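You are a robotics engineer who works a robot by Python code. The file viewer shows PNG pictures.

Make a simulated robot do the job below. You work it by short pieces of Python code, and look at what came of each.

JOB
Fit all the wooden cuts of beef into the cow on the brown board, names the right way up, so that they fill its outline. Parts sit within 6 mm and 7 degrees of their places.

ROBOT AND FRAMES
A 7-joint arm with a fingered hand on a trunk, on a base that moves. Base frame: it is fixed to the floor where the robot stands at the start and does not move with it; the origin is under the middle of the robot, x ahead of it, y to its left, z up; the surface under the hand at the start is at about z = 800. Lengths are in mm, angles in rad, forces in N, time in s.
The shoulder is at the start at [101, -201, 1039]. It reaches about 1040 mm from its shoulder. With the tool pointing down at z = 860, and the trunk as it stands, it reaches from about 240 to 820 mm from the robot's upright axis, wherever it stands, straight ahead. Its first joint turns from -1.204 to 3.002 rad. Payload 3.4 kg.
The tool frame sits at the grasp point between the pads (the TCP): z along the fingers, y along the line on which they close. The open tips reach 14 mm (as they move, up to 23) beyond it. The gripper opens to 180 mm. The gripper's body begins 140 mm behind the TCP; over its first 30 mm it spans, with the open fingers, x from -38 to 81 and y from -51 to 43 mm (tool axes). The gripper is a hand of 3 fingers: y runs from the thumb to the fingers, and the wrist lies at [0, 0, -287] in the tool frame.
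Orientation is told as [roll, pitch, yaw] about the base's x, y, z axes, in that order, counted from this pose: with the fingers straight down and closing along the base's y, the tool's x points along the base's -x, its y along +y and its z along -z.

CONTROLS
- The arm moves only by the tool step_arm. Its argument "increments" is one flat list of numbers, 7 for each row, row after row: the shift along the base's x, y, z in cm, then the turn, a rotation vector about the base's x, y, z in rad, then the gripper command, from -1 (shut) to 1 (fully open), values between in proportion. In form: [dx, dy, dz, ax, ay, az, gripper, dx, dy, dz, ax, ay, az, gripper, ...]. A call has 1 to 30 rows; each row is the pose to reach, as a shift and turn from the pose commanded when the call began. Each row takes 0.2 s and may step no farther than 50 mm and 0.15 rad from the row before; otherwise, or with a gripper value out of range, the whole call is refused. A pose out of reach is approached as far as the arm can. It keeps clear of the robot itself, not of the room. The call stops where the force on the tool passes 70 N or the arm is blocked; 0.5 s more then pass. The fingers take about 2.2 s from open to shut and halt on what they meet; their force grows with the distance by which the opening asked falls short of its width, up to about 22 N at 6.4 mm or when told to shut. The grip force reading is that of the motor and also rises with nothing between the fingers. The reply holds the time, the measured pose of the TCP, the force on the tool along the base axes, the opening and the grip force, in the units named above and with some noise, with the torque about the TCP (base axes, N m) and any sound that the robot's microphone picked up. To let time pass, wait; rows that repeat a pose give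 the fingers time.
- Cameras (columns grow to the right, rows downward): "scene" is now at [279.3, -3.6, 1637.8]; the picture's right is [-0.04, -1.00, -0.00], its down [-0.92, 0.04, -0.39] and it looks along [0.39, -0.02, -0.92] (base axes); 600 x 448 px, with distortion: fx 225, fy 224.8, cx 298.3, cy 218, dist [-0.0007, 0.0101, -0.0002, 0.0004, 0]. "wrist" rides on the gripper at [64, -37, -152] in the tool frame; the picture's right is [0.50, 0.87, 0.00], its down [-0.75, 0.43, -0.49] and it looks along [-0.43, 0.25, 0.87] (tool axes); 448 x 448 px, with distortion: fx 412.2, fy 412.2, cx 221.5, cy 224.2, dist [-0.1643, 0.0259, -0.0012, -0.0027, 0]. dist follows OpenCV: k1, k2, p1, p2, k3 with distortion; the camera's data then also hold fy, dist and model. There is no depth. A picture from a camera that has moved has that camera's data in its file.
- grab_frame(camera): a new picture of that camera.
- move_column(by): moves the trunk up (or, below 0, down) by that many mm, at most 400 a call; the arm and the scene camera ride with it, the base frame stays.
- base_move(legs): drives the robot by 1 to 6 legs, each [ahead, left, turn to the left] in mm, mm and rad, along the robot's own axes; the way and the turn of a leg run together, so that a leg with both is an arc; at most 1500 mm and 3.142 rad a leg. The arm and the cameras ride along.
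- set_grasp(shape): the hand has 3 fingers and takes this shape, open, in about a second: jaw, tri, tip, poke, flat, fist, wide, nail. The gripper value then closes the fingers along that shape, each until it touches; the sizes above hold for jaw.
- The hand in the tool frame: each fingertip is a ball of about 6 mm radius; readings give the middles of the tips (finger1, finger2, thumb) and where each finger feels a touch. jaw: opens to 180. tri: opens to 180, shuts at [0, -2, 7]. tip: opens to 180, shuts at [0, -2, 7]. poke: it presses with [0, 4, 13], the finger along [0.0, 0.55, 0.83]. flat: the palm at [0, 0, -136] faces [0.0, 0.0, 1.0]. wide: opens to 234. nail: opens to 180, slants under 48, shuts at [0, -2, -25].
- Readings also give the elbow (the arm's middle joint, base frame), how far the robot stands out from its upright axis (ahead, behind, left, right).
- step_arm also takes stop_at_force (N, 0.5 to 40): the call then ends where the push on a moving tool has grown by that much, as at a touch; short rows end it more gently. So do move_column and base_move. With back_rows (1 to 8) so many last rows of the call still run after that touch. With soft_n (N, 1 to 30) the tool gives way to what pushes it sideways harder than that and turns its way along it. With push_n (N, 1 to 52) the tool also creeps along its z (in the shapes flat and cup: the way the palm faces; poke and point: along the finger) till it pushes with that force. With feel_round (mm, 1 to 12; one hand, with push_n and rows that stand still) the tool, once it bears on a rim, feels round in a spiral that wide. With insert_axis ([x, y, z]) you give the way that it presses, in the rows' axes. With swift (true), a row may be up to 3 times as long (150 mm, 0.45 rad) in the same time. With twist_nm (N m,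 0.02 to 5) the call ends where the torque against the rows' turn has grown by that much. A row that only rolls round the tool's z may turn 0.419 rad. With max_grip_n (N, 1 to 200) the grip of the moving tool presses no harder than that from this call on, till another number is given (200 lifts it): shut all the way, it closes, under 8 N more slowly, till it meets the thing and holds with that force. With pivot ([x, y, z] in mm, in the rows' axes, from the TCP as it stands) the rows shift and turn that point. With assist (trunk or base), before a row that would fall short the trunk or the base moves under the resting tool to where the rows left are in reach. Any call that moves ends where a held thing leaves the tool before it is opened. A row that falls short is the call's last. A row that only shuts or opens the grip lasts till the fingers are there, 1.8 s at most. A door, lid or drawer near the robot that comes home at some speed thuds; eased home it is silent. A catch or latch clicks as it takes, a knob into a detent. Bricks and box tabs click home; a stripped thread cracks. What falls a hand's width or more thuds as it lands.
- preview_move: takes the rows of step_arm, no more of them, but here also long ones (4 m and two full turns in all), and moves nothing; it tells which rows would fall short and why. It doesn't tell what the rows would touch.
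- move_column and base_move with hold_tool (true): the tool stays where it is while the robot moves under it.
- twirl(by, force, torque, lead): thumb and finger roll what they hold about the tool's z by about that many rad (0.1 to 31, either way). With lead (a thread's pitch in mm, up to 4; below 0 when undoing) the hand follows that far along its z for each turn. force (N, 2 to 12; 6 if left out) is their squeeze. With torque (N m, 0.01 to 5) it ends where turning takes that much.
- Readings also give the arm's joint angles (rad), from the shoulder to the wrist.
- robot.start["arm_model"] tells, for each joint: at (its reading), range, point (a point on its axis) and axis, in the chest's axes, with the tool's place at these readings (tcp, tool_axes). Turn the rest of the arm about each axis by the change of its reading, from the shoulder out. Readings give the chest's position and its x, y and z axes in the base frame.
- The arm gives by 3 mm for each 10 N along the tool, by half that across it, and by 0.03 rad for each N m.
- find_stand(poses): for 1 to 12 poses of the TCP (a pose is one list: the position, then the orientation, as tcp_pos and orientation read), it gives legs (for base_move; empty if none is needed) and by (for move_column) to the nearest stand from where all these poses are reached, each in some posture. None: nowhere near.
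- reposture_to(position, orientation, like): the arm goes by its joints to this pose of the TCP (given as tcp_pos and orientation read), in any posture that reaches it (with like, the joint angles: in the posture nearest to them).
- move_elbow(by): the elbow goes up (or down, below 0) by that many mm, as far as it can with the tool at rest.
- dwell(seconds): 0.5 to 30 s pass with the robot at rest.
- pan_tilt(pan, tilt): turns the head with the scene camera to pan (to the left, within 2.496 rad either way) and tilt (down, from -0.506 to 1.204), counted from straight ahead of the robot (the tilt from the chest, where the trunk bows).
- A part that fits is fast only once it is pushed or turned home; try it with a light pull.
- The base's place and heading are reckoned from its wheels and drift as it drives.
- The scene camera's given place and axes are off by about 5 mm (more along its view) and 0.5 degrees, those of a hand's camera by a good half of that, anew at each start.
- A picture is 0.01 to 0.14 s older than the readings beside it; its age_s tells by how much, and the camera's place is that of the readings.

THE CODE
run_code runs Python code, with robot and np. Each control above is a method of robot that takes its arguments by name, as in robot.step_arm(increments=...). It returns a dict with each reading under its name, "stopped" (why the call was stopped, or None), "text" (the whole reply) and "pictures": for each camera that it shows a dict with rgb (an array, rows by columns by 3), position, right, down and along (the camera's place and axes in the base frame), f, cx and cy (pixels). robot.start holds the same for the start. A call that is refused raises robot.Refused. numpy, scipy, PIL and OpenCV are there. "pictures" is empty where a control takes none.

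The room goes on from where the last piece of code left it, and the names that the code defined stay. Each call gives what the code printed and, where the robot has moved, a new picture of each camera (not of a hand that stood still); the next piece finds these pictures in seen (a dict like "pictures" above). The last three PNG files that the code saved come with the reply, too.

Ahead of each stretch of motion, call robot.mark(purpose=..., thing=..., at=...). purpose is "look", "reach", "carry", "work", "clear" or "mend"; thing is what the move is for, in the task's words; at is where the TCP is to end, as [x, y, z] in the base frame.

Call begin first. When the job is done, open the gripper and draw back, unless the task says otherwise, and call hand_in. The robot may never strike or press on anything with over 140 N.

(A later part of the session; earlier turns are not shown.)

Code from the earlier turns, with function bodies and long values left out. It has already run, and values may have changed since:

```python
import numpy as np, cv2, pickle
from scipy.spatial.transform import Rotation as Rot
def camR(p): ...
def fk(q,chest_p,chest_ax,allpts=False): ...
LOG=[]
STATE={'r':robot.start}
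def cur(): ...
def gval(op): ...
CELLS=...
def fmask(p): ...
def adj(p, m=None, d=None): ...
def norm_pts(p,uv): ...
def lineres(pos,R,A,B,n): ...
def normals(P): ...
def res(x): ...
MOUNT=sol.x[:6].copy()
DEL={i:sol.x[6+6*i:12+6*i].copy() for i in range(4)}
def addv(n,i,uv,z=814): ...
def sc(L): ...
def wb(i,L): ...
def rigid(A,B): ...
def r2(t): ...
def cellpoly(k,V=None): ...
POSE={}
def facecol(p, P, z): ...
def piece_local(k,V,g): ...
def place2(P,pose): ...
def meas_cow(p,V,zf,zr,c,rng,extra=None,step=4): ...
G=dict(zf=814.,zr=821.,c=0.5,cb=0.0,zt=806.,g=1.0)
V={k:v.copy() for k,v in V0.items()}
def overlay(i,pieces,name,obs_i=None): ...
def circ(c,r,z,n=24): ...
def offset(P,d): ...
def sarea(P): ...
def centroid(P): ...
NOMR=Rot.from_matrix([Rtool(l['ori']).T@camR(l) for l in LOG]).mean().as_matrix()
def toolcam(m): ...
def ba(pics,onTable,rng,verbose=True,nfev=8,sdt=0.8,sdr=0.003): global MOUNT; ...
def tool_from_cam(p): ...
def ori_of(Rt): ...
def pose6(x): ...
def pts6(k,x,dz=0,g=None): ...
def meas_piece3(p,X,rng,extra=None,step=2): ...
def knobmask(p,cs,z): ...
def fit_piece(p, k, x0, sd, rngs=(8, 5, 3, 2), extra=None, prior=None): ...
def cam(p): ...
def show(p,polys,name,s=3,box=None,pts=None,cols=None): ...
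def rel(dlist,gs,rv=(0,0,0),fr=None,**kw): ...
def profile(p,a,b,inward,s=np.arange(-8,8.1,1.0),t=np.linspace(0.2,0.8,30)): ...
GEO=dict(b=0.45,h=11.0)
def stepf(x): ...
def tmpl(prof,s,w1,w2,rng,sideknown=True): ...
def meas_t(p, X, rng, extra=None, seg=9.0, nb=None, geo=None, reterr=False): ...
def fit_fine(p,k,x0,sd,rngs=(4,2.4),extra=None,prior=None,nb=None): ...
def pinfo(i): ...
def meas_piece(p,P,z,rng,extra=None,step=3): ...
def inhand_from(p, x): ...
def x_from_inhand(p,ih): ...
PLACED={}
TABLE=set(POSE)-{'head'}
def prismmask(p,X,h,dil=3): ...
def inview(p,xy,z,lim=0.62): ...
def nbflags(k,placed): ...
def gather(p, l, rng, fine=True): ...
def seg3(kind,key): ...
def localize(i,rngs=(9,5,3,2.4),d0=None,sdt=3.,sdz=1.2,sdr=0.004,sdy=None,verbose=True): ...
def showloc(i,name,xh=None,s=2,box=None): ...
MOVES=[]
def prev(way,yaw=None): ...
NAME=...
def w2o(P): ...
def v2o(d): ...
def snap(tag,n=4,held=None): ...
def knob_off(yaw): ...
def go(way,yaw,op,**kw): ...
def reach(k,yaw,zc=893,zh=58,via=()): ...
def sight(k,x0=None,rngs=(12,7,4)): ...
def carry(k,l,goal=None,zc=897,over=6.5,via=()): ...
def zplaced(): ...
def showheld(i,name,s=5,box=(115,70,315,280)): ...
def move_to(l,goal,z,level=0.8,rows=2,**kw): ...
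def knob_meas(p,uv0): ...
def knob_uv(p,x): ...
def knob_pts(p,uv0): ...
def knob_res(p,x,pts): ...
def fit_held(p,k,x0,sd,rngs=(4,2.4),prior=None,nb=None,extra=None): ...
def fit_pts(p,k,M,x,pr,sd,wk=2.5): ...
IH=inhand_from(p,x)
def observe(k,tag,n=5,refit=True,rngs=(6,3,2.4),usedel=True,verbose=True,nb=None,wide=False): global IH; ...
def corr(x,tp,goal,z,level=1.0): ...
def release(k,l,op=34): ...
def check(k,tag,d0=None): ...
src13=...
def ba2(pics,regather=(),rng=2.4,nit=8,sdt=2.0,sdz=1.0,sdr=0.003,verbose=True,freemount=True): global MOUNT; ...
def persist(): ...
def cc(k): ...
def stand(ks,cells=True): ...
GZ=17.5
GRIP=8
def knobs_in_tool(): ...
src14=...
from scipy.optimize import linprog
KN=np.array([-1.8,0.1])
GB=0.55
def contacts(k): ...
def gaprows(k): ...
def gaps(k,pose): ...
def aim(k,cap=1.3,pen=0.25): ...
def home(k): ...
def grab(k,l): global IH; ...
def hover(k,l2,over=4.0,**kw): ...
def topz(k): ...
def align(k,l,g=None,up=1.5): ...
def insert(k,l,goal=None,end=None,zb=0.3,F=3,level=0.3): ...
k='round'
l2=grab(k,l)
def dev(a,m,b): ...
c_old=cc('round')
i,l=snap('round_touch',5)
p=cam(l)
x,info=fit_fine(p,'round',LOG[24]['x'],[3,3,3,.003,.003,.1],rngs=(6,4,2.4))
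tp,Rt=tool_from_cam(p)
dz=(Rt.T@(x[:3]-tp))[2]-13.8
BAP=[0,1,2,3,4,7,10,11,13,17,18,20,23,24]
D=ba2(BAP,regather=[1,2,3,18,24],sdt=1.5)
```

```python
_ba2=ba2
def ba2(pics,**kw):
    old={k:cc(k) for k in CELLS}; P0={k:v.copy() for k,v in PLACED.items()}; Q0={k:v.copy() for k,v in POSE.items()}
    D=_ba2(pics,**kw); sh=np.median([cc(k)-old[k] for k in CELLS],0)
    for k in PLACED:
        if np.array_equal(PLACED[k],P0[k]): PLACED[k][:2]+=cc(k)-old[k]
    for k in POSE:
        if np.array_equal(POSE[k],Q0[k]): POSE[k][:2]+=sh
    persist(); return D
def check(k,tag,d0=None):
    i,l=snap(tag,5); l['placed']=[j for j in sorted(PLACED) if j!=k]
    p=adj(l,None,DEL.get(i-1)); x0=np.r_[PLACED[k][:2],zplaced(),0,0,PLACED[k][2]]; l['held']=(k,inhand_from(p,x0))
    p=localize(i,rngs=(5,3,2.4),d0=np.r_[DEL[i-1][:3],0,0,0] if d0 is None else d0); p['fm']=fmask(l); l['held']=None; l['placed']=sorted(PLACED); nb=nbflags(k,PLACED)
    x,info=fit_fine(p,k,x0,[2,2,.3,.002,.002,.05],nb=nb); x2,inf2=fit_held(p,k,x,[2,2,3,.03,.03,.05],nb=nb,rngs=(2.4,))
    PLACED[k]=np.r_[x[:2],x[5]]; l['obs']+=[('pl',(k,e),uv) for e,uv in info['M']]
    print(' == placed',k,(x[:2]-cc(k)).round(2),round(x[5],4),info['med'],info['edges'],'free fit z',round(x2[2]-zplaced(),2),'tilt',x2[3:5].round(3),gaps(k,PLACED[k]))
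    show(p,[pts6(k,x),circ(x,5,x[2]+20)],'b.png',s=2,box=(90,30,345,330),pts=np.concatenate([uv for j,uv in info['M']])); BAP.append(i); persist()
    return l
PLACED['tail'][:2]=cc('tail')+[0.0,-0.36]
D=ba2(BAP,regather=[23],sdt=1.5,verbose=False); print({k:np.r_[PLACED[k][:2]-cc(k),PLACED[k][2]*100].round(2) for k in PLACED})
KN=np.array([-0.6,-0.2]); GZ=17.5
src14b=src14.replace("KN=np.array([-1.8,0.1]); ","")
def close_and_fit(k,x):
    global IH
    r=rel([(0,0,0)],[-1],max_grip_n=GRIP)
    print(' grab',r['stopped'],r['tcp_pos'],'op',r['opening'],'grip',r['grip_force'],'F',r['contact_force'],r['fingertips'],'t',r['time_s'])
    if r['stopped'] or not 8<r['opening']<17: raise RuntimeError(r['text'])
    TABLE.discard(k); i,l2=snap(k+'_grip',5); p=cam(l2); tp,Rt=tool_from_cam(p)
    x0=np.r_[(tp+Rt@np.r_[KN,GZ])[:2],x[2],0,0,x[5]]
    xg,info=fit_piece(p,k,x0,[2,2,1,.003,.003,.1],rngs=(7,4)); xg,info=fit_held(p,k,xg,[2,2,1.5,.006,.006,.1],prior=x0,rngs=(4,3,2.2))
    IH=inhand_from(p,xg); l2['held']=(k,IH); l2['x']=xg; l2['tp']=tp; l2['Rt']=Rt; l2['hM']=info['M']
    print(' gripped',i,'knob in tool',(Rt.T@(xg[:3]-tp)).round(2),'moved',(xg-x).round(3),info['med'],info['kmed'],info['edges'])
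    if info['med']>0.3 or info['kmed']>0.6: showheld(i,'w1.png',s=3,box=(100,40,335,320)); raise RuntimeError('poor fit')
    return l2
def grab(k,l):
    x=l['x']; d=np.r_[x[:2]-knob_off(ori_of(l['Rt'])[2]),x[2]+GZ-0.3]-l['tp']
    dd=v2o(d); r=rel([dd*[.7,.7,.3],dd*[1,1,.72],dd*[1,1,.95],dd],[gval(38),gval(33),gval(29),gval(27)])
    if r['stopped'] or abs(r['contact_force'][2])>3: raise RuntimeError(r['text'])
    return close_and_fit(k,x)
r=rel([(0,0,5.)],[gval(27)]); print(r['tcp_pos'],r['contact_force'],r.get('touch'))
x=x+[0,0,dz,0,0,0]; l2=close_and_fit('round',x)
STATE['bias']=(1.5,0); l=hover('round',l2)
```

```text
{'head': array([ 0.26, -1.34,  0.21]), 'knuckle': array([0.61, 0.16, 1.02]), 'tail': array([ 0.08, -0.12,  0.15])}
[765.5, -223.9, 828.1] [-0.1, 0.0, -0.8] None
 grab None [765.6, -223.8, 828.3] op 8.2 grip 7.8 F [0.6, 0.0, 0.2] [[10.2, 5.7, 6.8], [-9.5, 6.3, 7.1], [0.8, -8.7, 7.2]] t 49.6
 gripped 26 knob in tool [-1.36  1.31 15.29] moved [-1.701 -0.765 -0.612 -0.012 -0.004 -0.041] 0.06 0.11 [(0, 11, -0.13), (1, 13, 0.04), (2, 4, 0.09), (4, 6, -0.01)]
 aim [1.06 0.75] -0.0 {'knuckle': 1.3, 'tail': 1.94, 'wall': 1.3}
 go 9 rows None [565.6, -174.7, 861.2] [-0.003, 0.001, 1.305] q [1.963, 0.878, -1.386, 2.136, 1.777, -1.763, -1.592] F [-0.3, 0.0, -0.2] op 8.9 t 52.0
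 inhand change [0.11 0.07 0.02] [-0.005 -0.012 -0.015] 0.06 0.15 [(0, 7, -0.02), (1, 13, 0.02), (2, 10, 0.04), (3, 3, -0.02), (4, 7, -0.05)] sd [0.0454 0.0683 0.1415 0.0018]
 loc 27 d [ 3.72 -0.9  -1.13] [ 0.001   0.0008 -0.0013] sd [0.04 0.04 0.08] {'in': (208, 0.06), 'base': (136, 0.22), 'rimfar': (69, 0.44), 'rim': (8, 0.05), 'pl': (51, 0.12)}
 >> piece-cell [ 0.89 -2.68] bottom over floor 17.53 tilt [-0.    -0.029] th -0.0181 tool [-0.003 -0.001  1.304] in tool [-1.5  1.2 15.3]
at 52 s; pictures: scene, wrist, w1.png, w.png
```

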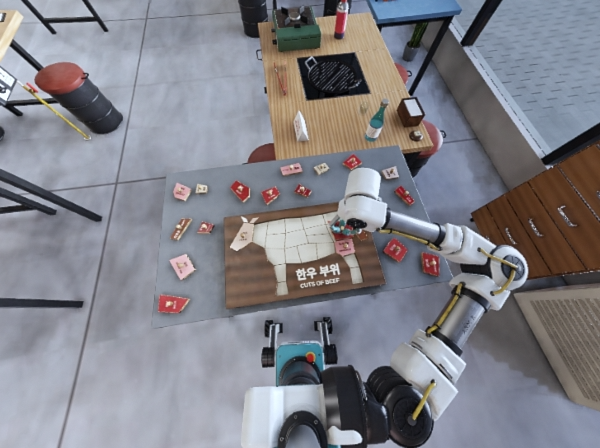

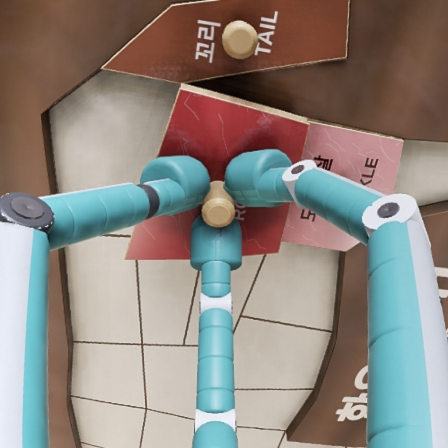

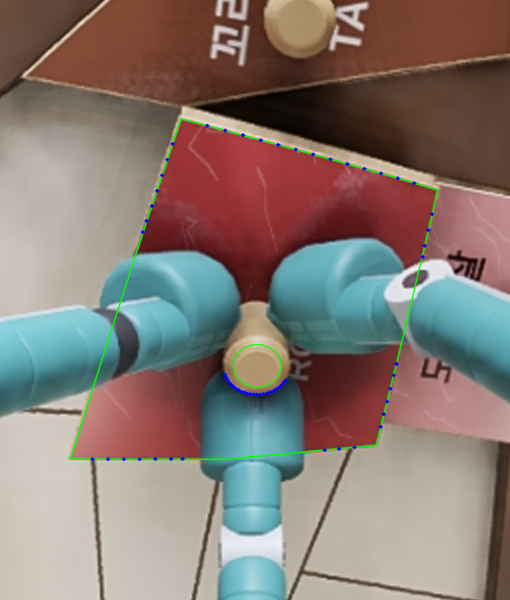

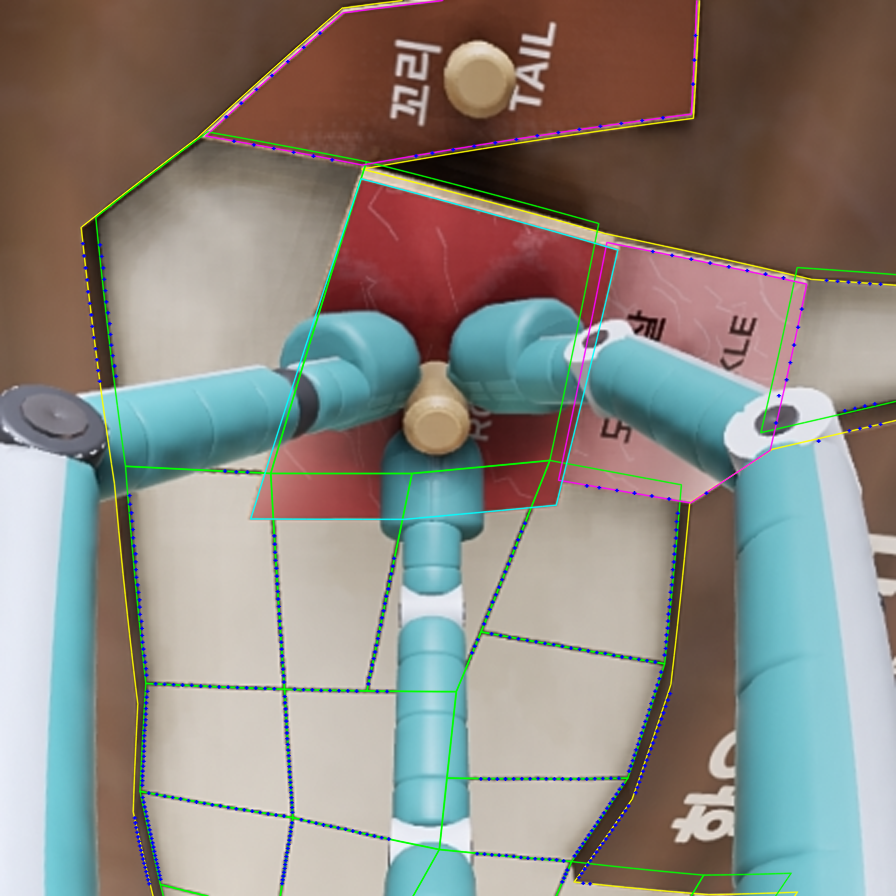

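```python
def ready(k,l,tol=1.1):
    g=aim(k); return np.linalg.norm(l['x'][:2]-g[:2])<tol and abs(l['x'][5]-g[2])<0.02
def place(k,l):
    for n in range(3):
        if ready(k,l,tol=[1.3,1.3,1.3][n]) and l['x'][2]-G['hp']-topz(k)<8: break
        if n==2: raise RuntimeError('not aligned')
        l=align(k,l)
    return insert(k,l)
l=place('round',l)
```

```text
move [ 0.33  3.44 -4.3 ] [0.0001 0.0173 0.0181] None F [0.2, -0.1, -0.4] op 8.0 8.1 t 52.5
 inhand change [ 0.01  0.02 -0.17] [0.001 0.01  0.005] 0.05 0.11 [(0, 7, 0.01), (1, 13, 0.0), (2, 10, 0.01), (3, 3, -0.05), (4, 5, 0.04)] sd [0.0464 0.0667 0.136  0.0018]
 loc 28 d [ 2.63 -0.9   0.39] [-0.0003  0.0014 -0.0021] sd [0.04 0.03 0.08] {'in': (204, 0.07), 'base': (136, 0.24), 'rimfar': (69, 0.45), 'rim': (5, 0.1), 'pl': (50, 0.09)}
 >> piece-cell [1.72 0.57] bottom over floor 12.61 tilt [ 0.003 -0.001] th 0.0042 tool [0.015 0.002 1.321] in tool [-1.5  1.2 15.4]
 gaps {'knuckle': 2.07, 'tail': 1.87, 'wall': 1.0} off aim [ 0.66 -0.18]
 insert [ -0.67   0.16 -12.31] [-0.0008  0.0002 -0.0042]  F [-0.8, -0.1, -0.7] T [-0.01, -0.04, 0.01] op 8.0 7.9 t 53.6
 inhand change [ 0.1  -0.03  0.01] [0.002 0.002 0.001] 0.06 0.11 [(0, 7, 0.05), (1, 13, -0.07), (2, 10, 0.15), (3, 3, -0.06), (4, 5, 0.06)] sd [0.0488 0.0673 0.1372 0.0019]
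 loc 29 d [ 2.18 -0.41 -0.22] [ 0.0017 -0.0008 -0.0003] sd [0.03 0.03 0.07] {'in': (195, 0.09), 'base': (129, 0.24), 'rimfar': (55, 0.43), 'rim': (2, 0.12), 'pl': (49, 0.11)}
 >> piece-cell [3.1  0.99] bottom over floor 0.73 tilt [0.005 0.002] th 0.0054 tool [0.015 0.002 1.321] in tool [-1.5  1.1 15.4]
 gaps {'knuckle': 3.53, 'tail': 2.32, 'wall': 1.39} off home [2.92 0.99]
at 54 s; pictures: scene, wrist, w1.png
```

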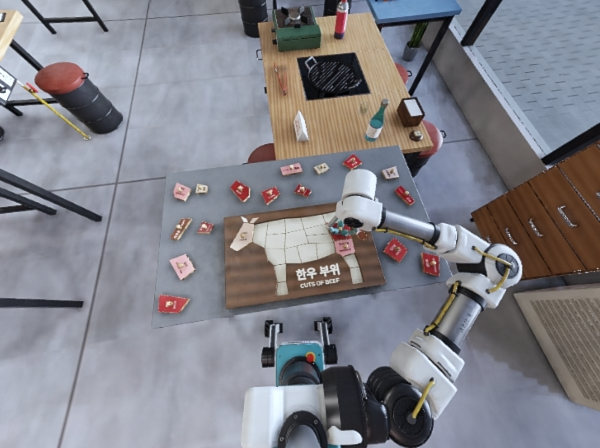

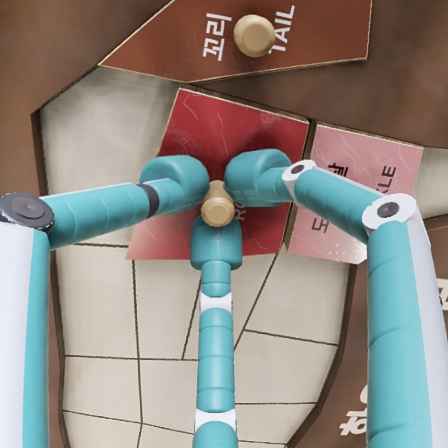

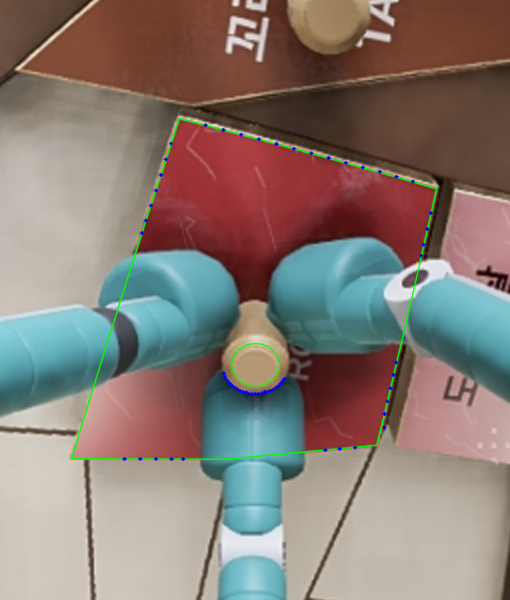

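```python
def jac(q,st=None):
    st=st or STATE['r']; cp=np.array(st['chest position']); ca=st['chest axes']; p0,R_=fk(q,cp,ca); J=[]
    for j in range(7):
        qq=np.array(q,float); qq[j]+=1e-5; p1,R1=fk(qq,cp,ca); J.append(np.r_[(p1-p0)/1e-5,Rot.from_matrix(R1@np.linalg.inv(R_)).as_rotvec()/1e-5])
    return np.array(J).T
for i,d,rv in MOVES:
    a,b=LOG[i],LOG[i+1]
    print(i,a['tag'],'cmd',d.round(2),(rv*1000).round(0),'| vis',(b['tp']-a['tp']).round(2),(Rot.from_matrix(b['Rt']@a['Rt'].T).as_rotvec()*1000).round(0),'| read',(b['tcp']-a['tcp']).round(1),'| dq',((b['q']-a['q'])*1000).round(0))
J=jac(LOG[29]['q']); print(J.round(2)); print(STATE['r']['text'])
```

```text
13 knuckle_hover cmd [ 2.44  0.07 -3.69] [ 26.  28. 113.] | vis [ 3.74  0.71 -5.7 ] [ 25.  30. 117.] | read [ 5.8  1.3 -5.7] | dq [ -26.    0.   10.  -33.   12.    5. -146.]
14 knuckle_low cmd [-0.21 -0.72 -9.14] [ 8.  2. 21.] | vis [ 0.89 -0.95 -8.28] [ 9.  0. 17.] | read [-2.5 -1.8 -8.3] | dq [-20.   9.  -3.   3. -17.  14. -26.]
15 knuckle_in cmd [-2.8  -0.91  0.52] [  0.   0. -15.] | vis [-2.02 -0.76 -0.14] [  1.  -2. -15.] | read [-0.7 -0.8 -0.2] | dq [-1.  7.  0.  7. -2.  4. 15.]
20 tail_hover cmd [ 4.15 -1.63 -2.59] [  1.   5. -13.] | vis [ 4.82 -1.78 -1.75] [ 4. -0. -8.] | read [ 5.  -0.5 -1.7] | dq [ -5.  -4.  -2. -17.  -7.   2.  -5.]
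21 tail_low cmd [ -0.75   0.1  -12.03] [-0.  3. -4.] | vis [ -0.65  -0.51 -11.69] [-0.  3. -9.] | read [ -0.9  -0.6 -11.9] | dq [-21.   5.  -7.  10. -21.  18.   9.]
27 round_hover cmd [ 0.33  3.44 -4.3 ] [ 0. 17. 18.] | vis [ 1.13  3.22 -4.77] [ 2. 18. 17.] | read [ 1.4  2.1 -4.3] | dq [ -8. -12.  -3. -17.   5.  -2. -21.]
28 round_low cmd [ -0.67   0.16 -12.31] [-1.  0. -4.] | vis [  1.27   0.45 -11.89] [ 0. -0. -0.] | read [  0.7   0.2 -11. ] | dq [-21.   0.  -9.   5. -24.  16.  -1.]
[[ 191.3    32.53  143.84 -271.41 -268.07   82.29   -0.02]
 [  -1.64 -444.34  148.83  137.48   92.33  275.15   -0.01]
 [ 463.17    1.32  374.48  -44.76  -62.42   -0.51    0.  ]
 [   0.      0.09    0.65   -0.22    0.28    0.96   -0.01]
 [  -1.      0.     -0.76   -0.11    0.94   -0.29    0.  ]
 [  -0.     -1.      0.05    0.97    0.18   -0.01   -1.  ]]
time_s: 53.6
tcp_pos: [567.7, -172.4, 845.9]
orientation: [0.015, 0.002, 1.322]
contact_force: [-0.8, -0.1, -0.7]
torque: [-0.01, -0.04, 0.01]
opening: 8.0
grip_force: 7.9
shape: jaw
fingertips: [[9.2, 4.1, 7.4], [-9.5, 6.3, 7.1], [-0.6, -9.7, 7.2]]
touch: [[5.5, 3.9, 7.0], [-7.3, 3.9, 6.6], [0.0, -6.4, 7.3]]
joint angles: [1.934, 0.866, -1.398, 2.124, 1.758, -1.749, -1.614]
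elbow: [373.1, -474.2, 1072.4]
joints allow a turn about the tool's z of: [4.712, -1.396]
trunk travel left (down, up): [-151.0, 391.0]
robot x, y, heading: [4.7, -0.0, 0.0]
stands out: [635.0, 256.0, 239.0, 551.0]
chest position: [85.5, -3.6, 1044.3]
chest axes: [[0.9615, 0.0012, -0.2749], [0.0, 1.0, 0.0043], [0.2749, -0.0041, 0.9615]]
head pan, tilt: [-0.042, 1.164]
at 54 s; pictures: none, as the robot has not moved
```

```python
def slide(k,l,g=None,zb=0.5):
    g=home(k) if g is None else g; r=move_to(l,g,G['zf']+zb,level=0,rows=1)
    l=observe(k,k+'_home',nb=nbflags(k,PLACED)); print(' gaps',gaps(k,np.r_[l['x'][:2],l['x'][5]]),'off home',(l['x'][:2]-g[:2]).round(2)); return l
l=slide('round',l,np.r_[cc('round')+[0.1,-0.1],0])
```

```text
move [-2.99 -1.16 -0.23] [-0.     -0.     -0.0054] None F [-0.1, -0.1, 0.4] op 8.0 8.0 t 54.2
 inhand change [-0.21 -0.26  0.33] [-0.009  0.015  0.016] 0.18 0.09 [(0, 7, -0.18), (1, 13, 0.19), (2, 10, -0.35), (3, 3, 0.09), (4, 4, -0.06)] sd [0.0533 0.074  0.1459 0.002 ]
 loc 30 d [ 2.35  0.25 -0.74] [ 0.0005  0.0007 -0.0019] sd [0.03 0.04 0.07] {'in': (201, 0.08), 'base': (123, 0.2), 'rimfar': (66, 0.42), 'rim': (3, 0.18), 'pl': (46, 0.07)}
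 >> piece-cell [-0.54 -0.17] bottom over floor 0.74 tilt [-0.002  0.017] th 0.0121 tool [0.016 0.001 1.311] in tool [-1.2  1.2 15.1]
 gaps {'knuckle': -0.11, 'tail': 1.33, 'wall': 0.04} off home [-0.64 -0.07]
at 54 s; pictures: scene, wrist
```

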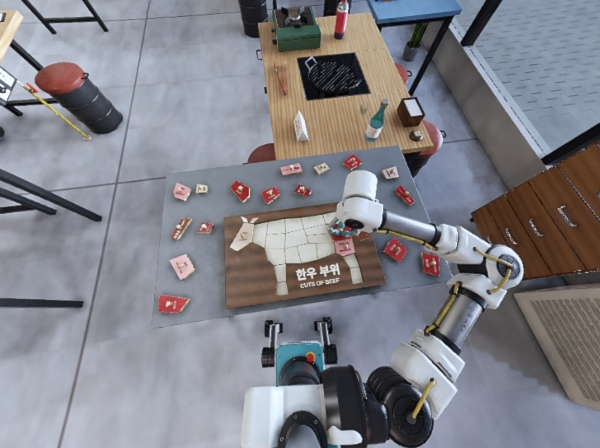

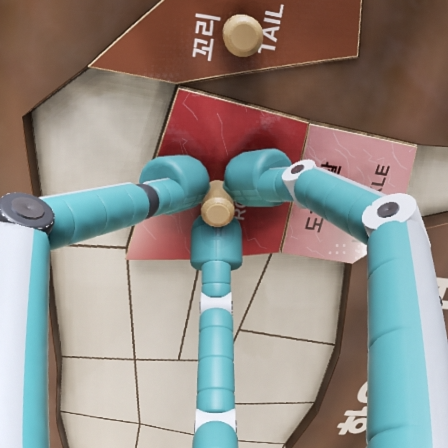

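```python
def release(k,l,op=32):
    p0,o0=cur(); robot.mark(purpose='clear',thing=NAME[k]+' cut',at=[float(p0[0]),float(p0[1]),890.])
    r=rel([(0,0,0.3)],[gval(op)])
    if r.get('touch'): print(' still touching',r['touch'],r['fingertips'])
    else: r=rel([(0,0,8),(0,0,22)],[gval(op),gval(op+4)])
    print(' release',r['stopped'],r['tcp_pos'],'F',r['contact_force'],'op',r['opening'],r.get('touch'),'t',r['time_s'])
    PLACED[k]=np.r_[l['x'][:2],l['x'][5]]; return check(k,k+'_free')
def hover(k,l2,over=15.0,**kw):
    g=aim(k); print(' aim',(g[:2]-cc(k)).round(2),round(g[2],4),gaps(k,g))
    carry(k,l2,goal=g,over=over,**kw)
    l=observe(k,k+'_hover',rngs=(10,5,3,2.4),usedel=False,wide=True); showloc(len(LOG)-1,'w.png',l['x'],s=2)
    return l
def align(k,l,g=None,up=1.5,level=0.5):
    g=aim(k) if g is None else g; d,rv=corr(l['x'],l['tp'],g,min(topz(k)+up,l['x'][2]-G['hp']),level if np.linalg.norm(l['x'][3:5])>0.012 else 0); dd=v2o(d)
    ds=[dd*[1,1,0.2],dd] if d[2]<-5 else [dd]
    r=rel(ds,[-1]*len(ds),v2o(rv)); MOVES.append((len(LOG)-1,d,rv)); print(' align',d.round(2),rv.round(4),r['stopped'],'F',r['contact_force'],'t',r['time_s'])
    l=observe(k,k+'_low'); print(' gaps',gaps(k,np.r_[l['x'][:2],l['x'][5]]),'off aim',(l['x'][:2]-g[:2]).round(2)); return l
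def fetch(k,yaw,**kw):
    reach(k,yaw,zc=885,zh=54); l=sight(k); assert abs(l['x'][2]-G['zt'])<3
    l2=grab(k,l); return hover(k,l2,**kw)
l=release('round',l)
STATE['bias']=(1.5,0); k='flank'; l=fetch(k,1.1)
```

```text
release None [565.7, -172.9, 866.5] F [0.0, 0.2, 0.4] op 34.6 None t 56.6
 loc 31 d [ 1.8   0.61 -0.47] [ 0.0012 -0.0006 -0.0006] sd [0.04 0.04 0.09] {'in': (233, 0.08), 'base': (136, 0.17), 'rimfar': (70, 0.38), 'rim': (34, 0.1), 'pl': (47, 0.13)}
 == placed round [-0.8  -0.03] 0.0087 0.12 [(0, 5, -0.43), (1, 10, 0.0), (2, 4, -0.24), (3, 3, -0.09), (4, 3, 0.1)] free fit z 1.41 tilt [-0.011  0.004] {'knuckle': -0.35, 'tail': 1.38, 'wall': 0.27}
 go 10 rows None [741.6, 95.1, 867.8] [0.0, 0.003, 1.104] q [1.995, -0.021, -1.463, 1.028, 1.637, -1.738, -1.611] F [0.0, 0.5, 0.2] op 40.4 t 59.2
 sight 32 flank [742.903  92.389 812.747   0.      0.001   0.374] vs [746.24  93.5    0.38] 0.07 [(0, 1, 0.1), (1, 6, -0.02), (2, 7, 0.03), (3, 5, -0.04)]
 grab None [744.1, 93.7, 830.2] op 10.2 grip 7.9 F [-0.4, -0.8, 0.3] [[9.3, 5.4, 7.6], [-10.1, 5.9, 6.8], [-0.3, -10.3, 6.9]] t 61.8
 gripped 33 knob in tool [-2.06  0.67 18.01] moved [ 1.667  1.544  0.609  0.005  0.004 -0.052] 0.06 0.09 [(0, 1, -0.0), (1, 8, 0.06), (2, 4, -0.03), (3, 7, -0.02)]
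 aim [0.59 0.6 ] -0.0 {'knuckle': 1.3, 'wall': 1.3}
 go 11 rows None [498.5, -115.2, 873.3] [-0.005, -0.004, 0.773] q [2.046, 0.803, -1.379, 2.306, 1.888, -1.728, -0.805] F [-0.4, 0.2, -0.1] op 11.2 t 64.5
 inhand change [ 0.29 -0.37  0.2 ] [-0.02  -0.029 -0.01 ] 0.06 0.17 [(0, 2, 0.13), (1, 8, -0.27), (2, 5, 0.15), (3, 7, 0.02)] sd [0.0624 0.0841 0.1736 0.0026]
 loc 34 d [ 2.48 -0.2   0.35] [ 0.0006  0.0002 -0.0003] sd [0.04 0.04 0.09] {'in': (225, 0.06), 'base': (116, 0.1), 'rimfar': (77, 0.16), 'rim': (22, 0.24), 'brd': (16, 0.11), 'pl': (48, 0.17)}
 >> piece-cell [ 1.36 -1.64] bottom over floor 27.17 tilt [-0.013 -0.029] th -0.0186 tool [-0.002 -0.     0.773] in tool [-2.   0.2 17.8]
at 65 s; pictures: scene, wrist, b.png, a.png, w.png
```

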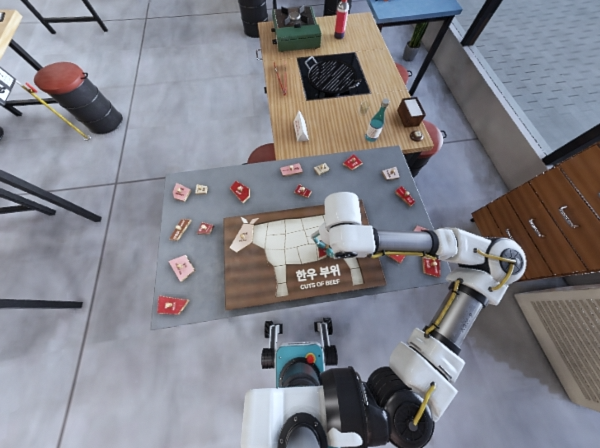

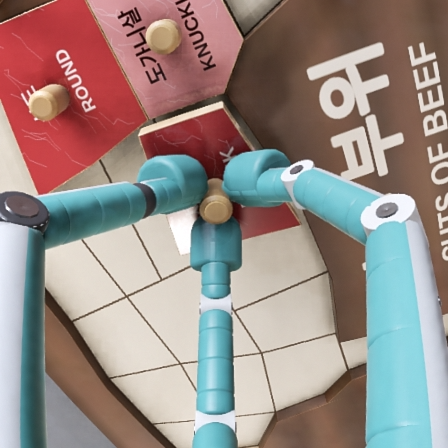

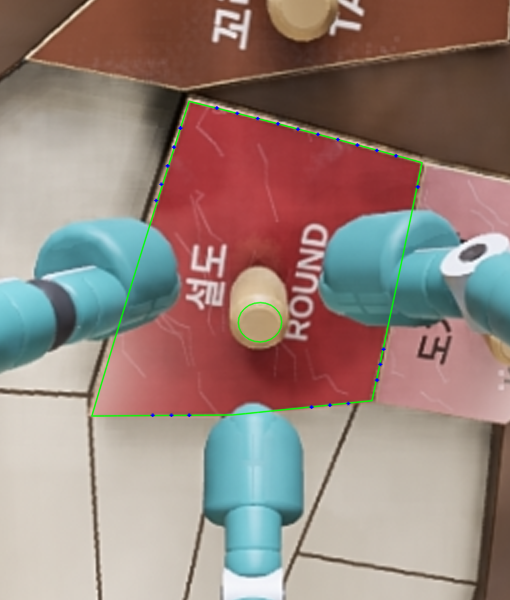

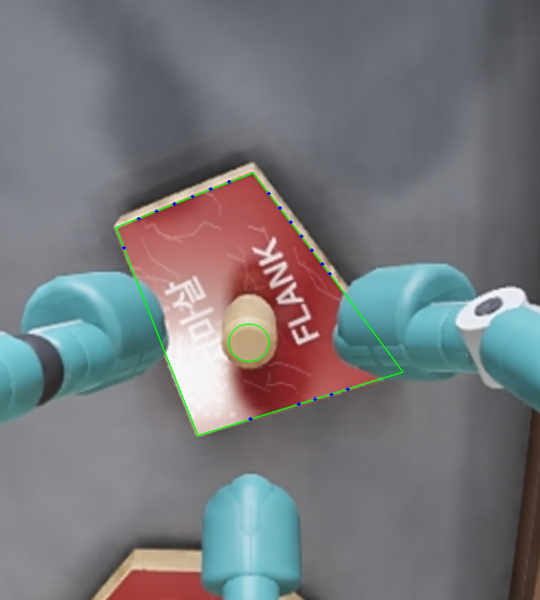

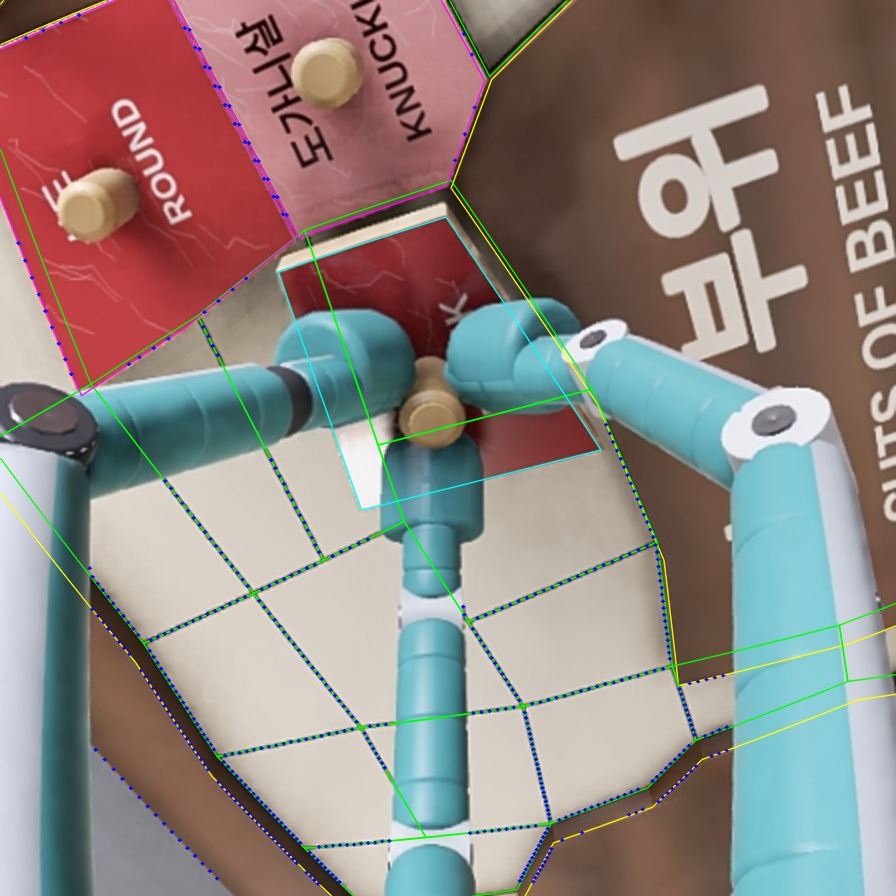

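```python
def refresh(i,only=None):
    l=LOG[i]; p=adj(l,None,DEL[i]); p['fm']=fmask(l); zp=zplaced(); ex=knobmask(p,[PLACED[j] for j in l['placed']],zp); out={}
    if l.get('held'): ex|=prismmask(p,pts6(l['held'][0],x_from_inhand(p,l['held'][1])),GEO['h'],4)
    for j in l['placed']:
        if (only is None or j in only) and inview(p,PLACED[j],zp,0.58):
            x0=np.r_[PLACED[j][:2],zp,0,0,PLACED[j][2]]; x,info=fit_fine(p,j,x0,[.25,.25,.05,.001,.001,.006],rngs=(3,2.),extra=ex,nb=nbflags(j,l['placed']))
            if info['n']>=10 and info['med']<0.3:
                PLACED[j]=np.r_[x[:2],x[5]]; out[j]=(np.r_[x[:2]-cc(j),x[5]*100].round(2).tolist(),(x-x0)[:2].round(2).tolist(),info['n'])
    print(' refresh',out)
def place(k,l):
    for n in range(3):
        if ready(k,l,tol=1.2) and l['x'][2]-G['hp']-topz(k)<5: break
        if n==2: raise RuntimeError('not aligned')
        l=align(k,l)
    return insert(k,l)
refresh(len(LOG)-1); l=place(k,l)
```

```text
refresh {'knuckle': ([0.57, -0.01, 1.12], [-0.04, -0.18], 16), 'round': ([-0.83, 0.0, 0.53], [-0.03, 0.04], 32)}
 align [ -0.61   2.02 -13.92] [0.0063 0.0147 0.0186] None F [0.7, -0.4, 0.3] t 65.4
 inhand change [ 0.    0.08 -0.11] [ 0.002 -0.     0.002] 0.07 0.18 [(0, 2, 0.12), (1, 8, -0.16), (2, 5, 0.08), (3, 6, 0.01)] sd [0.0579 0.0804 0.1653 0.0024]
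 loc 35 d [ 2.45 -0.62  0.04] [ 0.0016  0.0032 -0.0004] sd [0.05 0.06 0.13] {'in': (228, 0.07), 'base': (98, 0.09), 'rimfar': (57, 0.12), 'rim': (5, 0.08), 'brd': (10, 0.17), 'pl': (37, 0.19)}
 >> piece-cell [0.59 2.42] bottom over floor 13.41 tilt [-0.    -0.011] th 0.001 tool [0.018 0.006 0.791] in tool [-2.1  0.3 17.9]
 gaps {'knuckle': 3.29, 'wall': 1.85} off aim [-0.05  1.97]
 align [-0.07 -1.96 -0.17] [ 0.     0.    -0.001] None F [-0.8, -0.8, -0.5] t 66.0
 inhand change [-0.01 -0.03  0.06] [0.    0.    0.001] 0.07 0.18 [(0, 2, 0.11), (1, 8, -0.16), (2, 5, 0.07), (3, 6, -0.0)] sd [0.0574 0.08   0.1644 0.0024]
 loc 36 d [2.2  0.23 0.1 ] [0.002  0.0012 0.0006] sd [0.05 0.06 0.13] {'in': (231, 0.06), 'base': (97, 0.1), 'rimfar': (57, 0.13), 'rim': (5, 0.07), 'brd': (11, 0.17), 'pl': (36, 0.22)}
 >> piece-cell [0.48 0.17] bottom over floor 13.05 tilt [ 0.    -0.011] th 0.001 tool [0.018 0.006 0.791] in tool [-2.   0.2 17.9]
 gaps {'knuckle': 1.05, 'wall': 1.02} off aim [-0.16 -0.28]
 insert [  0.13   0.28 -12.75] [-0.      0.0033 -0.001 ]  F [0.7, 0.0, -0.1] T [0.01, 0.04, 0.0] op 11.1 6.4 t 67.2
 inhand change [ 0.21 -0.11  0.22] [ 0.005  0.008 -0.001] 0.05 0.13 [(0, 2, 0.03), (1, 8, -0.05), (2, 6, -0.0), (3, 5, -0.0)] sd [0.0499 0.0803 0.1615 0.0021]
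 loc 37 d [ 2.57 -0.37  0.95] [-0.0006  0.0015 -0.    ] sd [0.05 0.07 0.14] {'in': (225, 0.06), 'base': (82, 0.09), 'rimfar': (41, 0.07), 'rim': (4, 0.02), 'brd': (5, 0.22), 'pl': (31, 0.26)}
 >> piece-cell [-0.74 -0.18] bottom over floor 1.01 tilt [ 0.005 -0.004] th -0.0004 tool [0.018 0.006 0.791] in tool [-2.1  0.  17.6]
 gaps {'knuckle': 0.72, 'wall': -0.22} off home [-0.74 -0.18]
at 67 s; pictures: scene, wrist, w1.png
```

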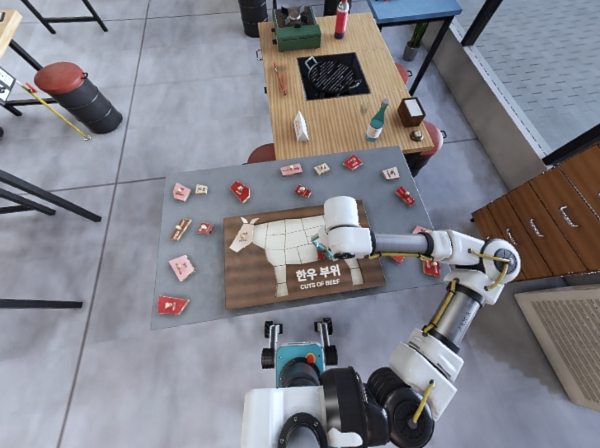

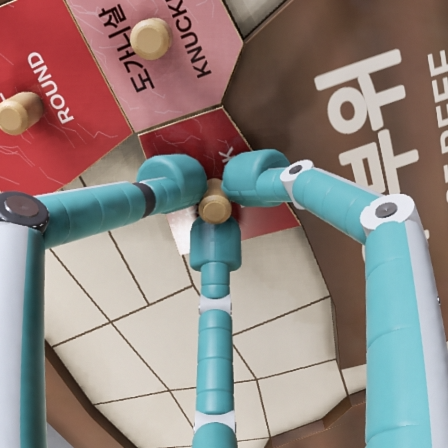

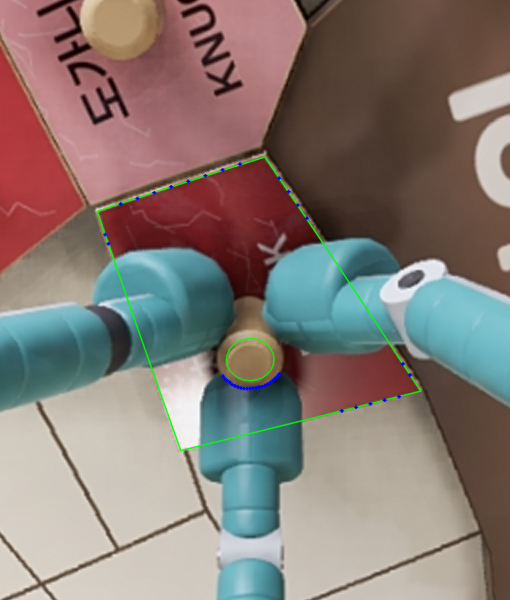

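```python
def align(k,l,g=None,up=1.8,level=0.4):
    g=aim(k) if g is None else g; d,rv=corr(l['x'],l['tp'],g,min(topz(k)+up,l['x'][2]-G['hp']),level if np.linalg.norm(l['x'][3:5])>0.04 else 0); dd=v2o(d)
    ds=[dd*[1,1,0.2],dd] if d[2]<-5 else [dd]
    r=rel(ds,[-1]*len(ds),v2o(rv)); MOVES.append((len(LOG)-1,d,rv)); print(' align',d.round(2),rv.round(4),r['stopped'],'F',r['contact_force'],'t',r['time_s'])
    l=observe(k,k+'_low'); print(' gaps',gaps(k,np.r_[l['x'][:2],l['x'][5]]),'off aim',(l['x'][:2]-g[:2]).round(2)); return l
def place(k,l,tol=1.2,**kw):
    refresh(len(LOG)-1)
    for n in range(3):
        if ready(k,l,tol=tol) and l['x'][2]-G['hp']-topz(k)<5: break
        if n==2: raise RuntimeError('not aligned')
        l=align(k,l)
    return insert(k,l,zb=-0.2,level=0,**kw)
l=release(k,l)
k='navel'; l=fetch(k,0.6)
```

```text
release None [496.9, -114.3, 869.8] F [-0.1, 0.4, -0.4] op 35.7 None t 69.3
 loc 38 d [ 1.85 -0.12 -0.79] [ 0.0001  0.0034 -0.0018] sd [0.04 0.05 0.1 ] {'in': (234, 0.06), 'base': (126, 0.12), 'rimfar': (84, 0.19), 'rim': (12, 0.16), 'brd': (17, 0.16), 'pl': (33, 0.18)}
 == placed flank [-0.54  0.02] -0.004 0.07 [(1, 6, -0.15), (2, 5, 0.02), (3, 4, -0.1)] free fit z 0.7 tilt [0.011 0.002] {'knuckle': 0.84, 'wall': -0.06}
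 go 8 rows None [488.0, -379.7, 865.4] [0.002, 0.005, 0.604] q [1.944, 1.403, -1.316, 2.253, 1.81, -1.838, -1.29] F [0.5, 0.2, -0.3] op 41.1 t 71.4
 sight 39 navel [ 488.909 -377.026  813.776    0.       0.002    0.667] vs [ 490.31 -376.52    0.67] 0.07 [(0, 4, 0.0), (1, 3, 0.07), (2, 4, -0.06), (3, 11, 0.07), (4, 3, -0.05)]
 grab None [490.7, -374.5, 829.1] op 9.6 grip 5.4 F [1.2, 0.1, 0.9] [[12.1, 7.9, 7.2], [-6.8, 4.1, 7.6], [0.7, -9.3, 6.8]] t 74.2
 gripped 40 knob in tool [ 2.32  0.79 17.78] moved [-0.946  1.743  0.302 -0.002 -0.004 -0.063] 0.06 0.15 [(1, 3, -0.0), (2, 7, -0.08), (3, 14, 0.07), (4, 1, -0.09)]
 aim [0.7  0.37] 0.0 {'flank': 1.3, 'wall': 1.3}
 go 11 rows None [495.0, -50.9, 875.9] [-0.003, -0.005, 0.0] q [2.068, 0.637, -1.422, 2.253, 1.883, -1.679, 0.075] F [0.2, 0.5, -0.2] op 9.8 t 77.0
 inhand change [ 0.06 -0.24  0.32] [-0.006 -0.03   0.015] 0.24 0.1 [(0, 1, 0.06), (1, 3, 0.01), (2, 7, -0.24), (3, 14, 0.43), (4, 5, -0.05)] sd [0.0809 0.0506 0.1644 0.0018]
 loc 41 d [0.75 1.18 1.44] [ 0.001   0.0013 -0.0002] sd [0.04 0.06 0.07] {'in': (185, 0.06), 'base': (78, 0.1), 'rimfar': (67, 0.11), 'rim': (38, 0.18), 'brd': (41, 0.13), 'pl': (48, 0.15)}
 >> piece-cell [ 1.06 -1.94] bottom over floor 30.29 tilt [-0.015 -0.04 ] th 0.0138 tool [-0.004 -0.003 -0.002] in tool [ 2.3  0.5 17.5]
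at 77 s; pictures: scene, wrist, b.png, a.png, w.png
```

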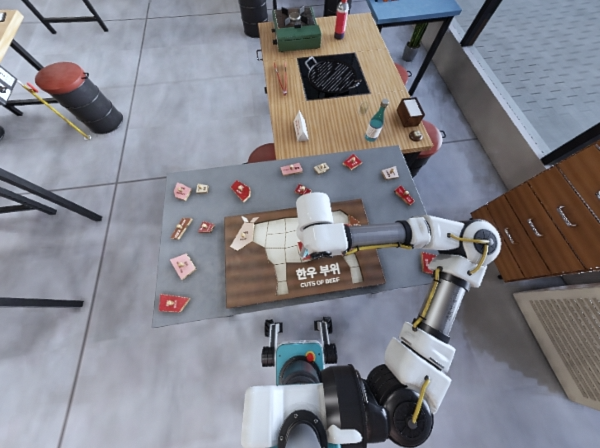

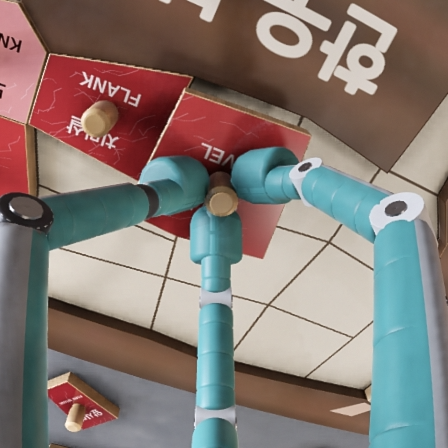

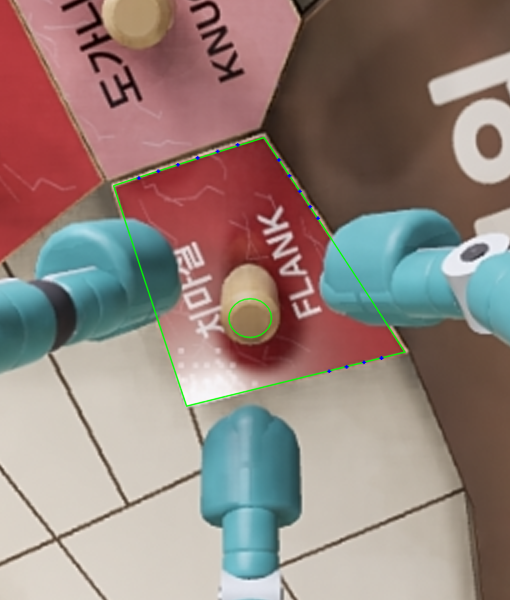

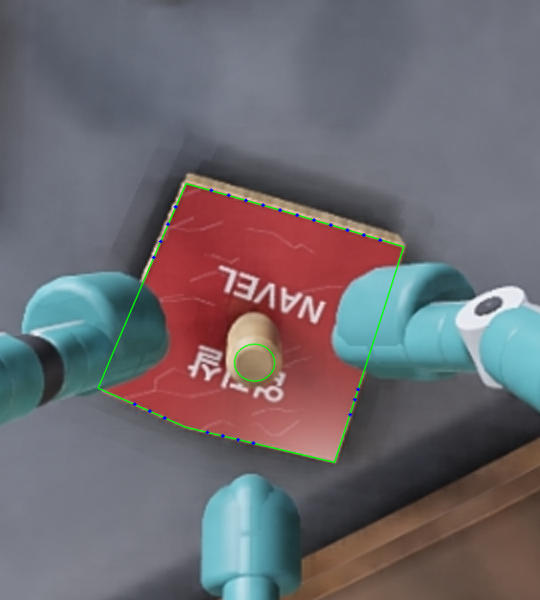

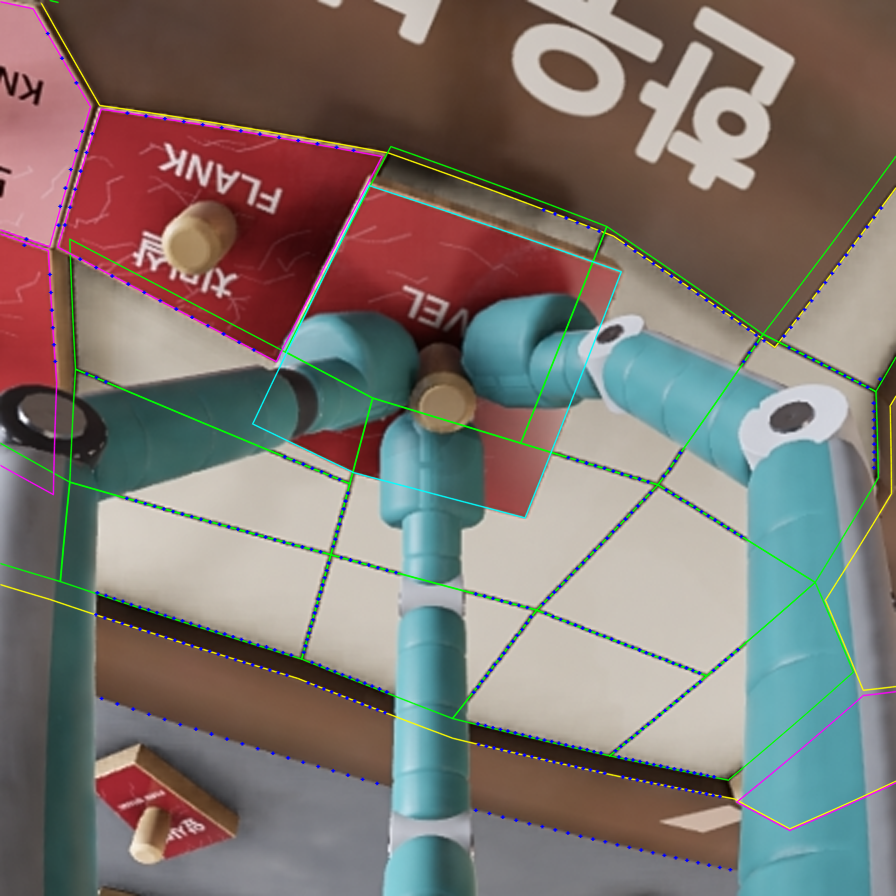

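```python
l=place(k,l)
```

```text
refresh {'flank': ([-0.58, -0.06, 0.02], [-0.04, -0.08], 31)}
 align [ -0.33   2.08 -16.79] [ 0.006   0.0161 -0.0138] None F [0.1, 0.1, 0.2] t 78.0
 inhand change [ 0.08  0.12 -0.26] [ 0.01   0.002 -0.007] 0.2 0.1 [(0, 1, 0.07), (1, 3, 0.03), (2, 7, -0.14), (3, 14, 0.39), (4, 8, -0.17)] sd [0.0731 0.0481 0.1592 0.0018]
 loc 42 d [0.97 0.4  0.27] [-0.0011  0.0019 -0.0018] sd [0.04 0.05 0.08] {'in': (185, 0.06), 'base': (66, 0.11), 'rimfar': (64, 0.1), 'rim': (29, 0.21), 'brd': (31, 0.15), 'pl': (29, 0.06)}
 >> piece-cell [0.2  1.22] bottom over floor 12.15 tilt [-0.003 -0.016] th -0.0125 tool [-0.002  0.019 -0.022] in tool [ 2.2  0.7 17.7]
 gaps {'flank': 1.96, 'wall': 0.64} off aim [-0.53  1.06]
 insert [  0.35  -0.99 -12.35] [0.     0.     0.0125]  F [-0.1, -0.1, 1.3] T [0.02, 0.0, -0.01] op 8.9 8.2 t 79.0
 inhand change [-0.06 -0.01  0.23] [ 0.003  0.015 -0.001] 0.1 0.09 [(0, 1, 0.14), (1, 3, 0.02), (2, 7, -0.1), (3, 14, 0.12), (4, 7, -0.07)] sd [0.073  0.0468 0.165  0.0019]
 loc 43 d [1.54 0.85 0.38] [-0.0019  0.0022 -0.0006] sd [0.04 0.05 0.08] {'in': (178, 0.06), 'base': (65, 0.11), 'rimfar': (63, 0.08), 'rim': (26, 0.23), 'brd': (17, 0.19), 'pl': (23, 0.05)}
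 >> piece-cell [0.55 2.32] bottom over floor 0.49 tilt [ 0.002 -0.001] th 0.0038 tool [-0.001  0.019 -0.004] in tool [ 2.2  0.7 17.5]
 gaps {'flank': 3.37, 'wall': 1.39} off home [0.55 2.32]
at 79 s; pictures: scene, wrist, w1.png
```

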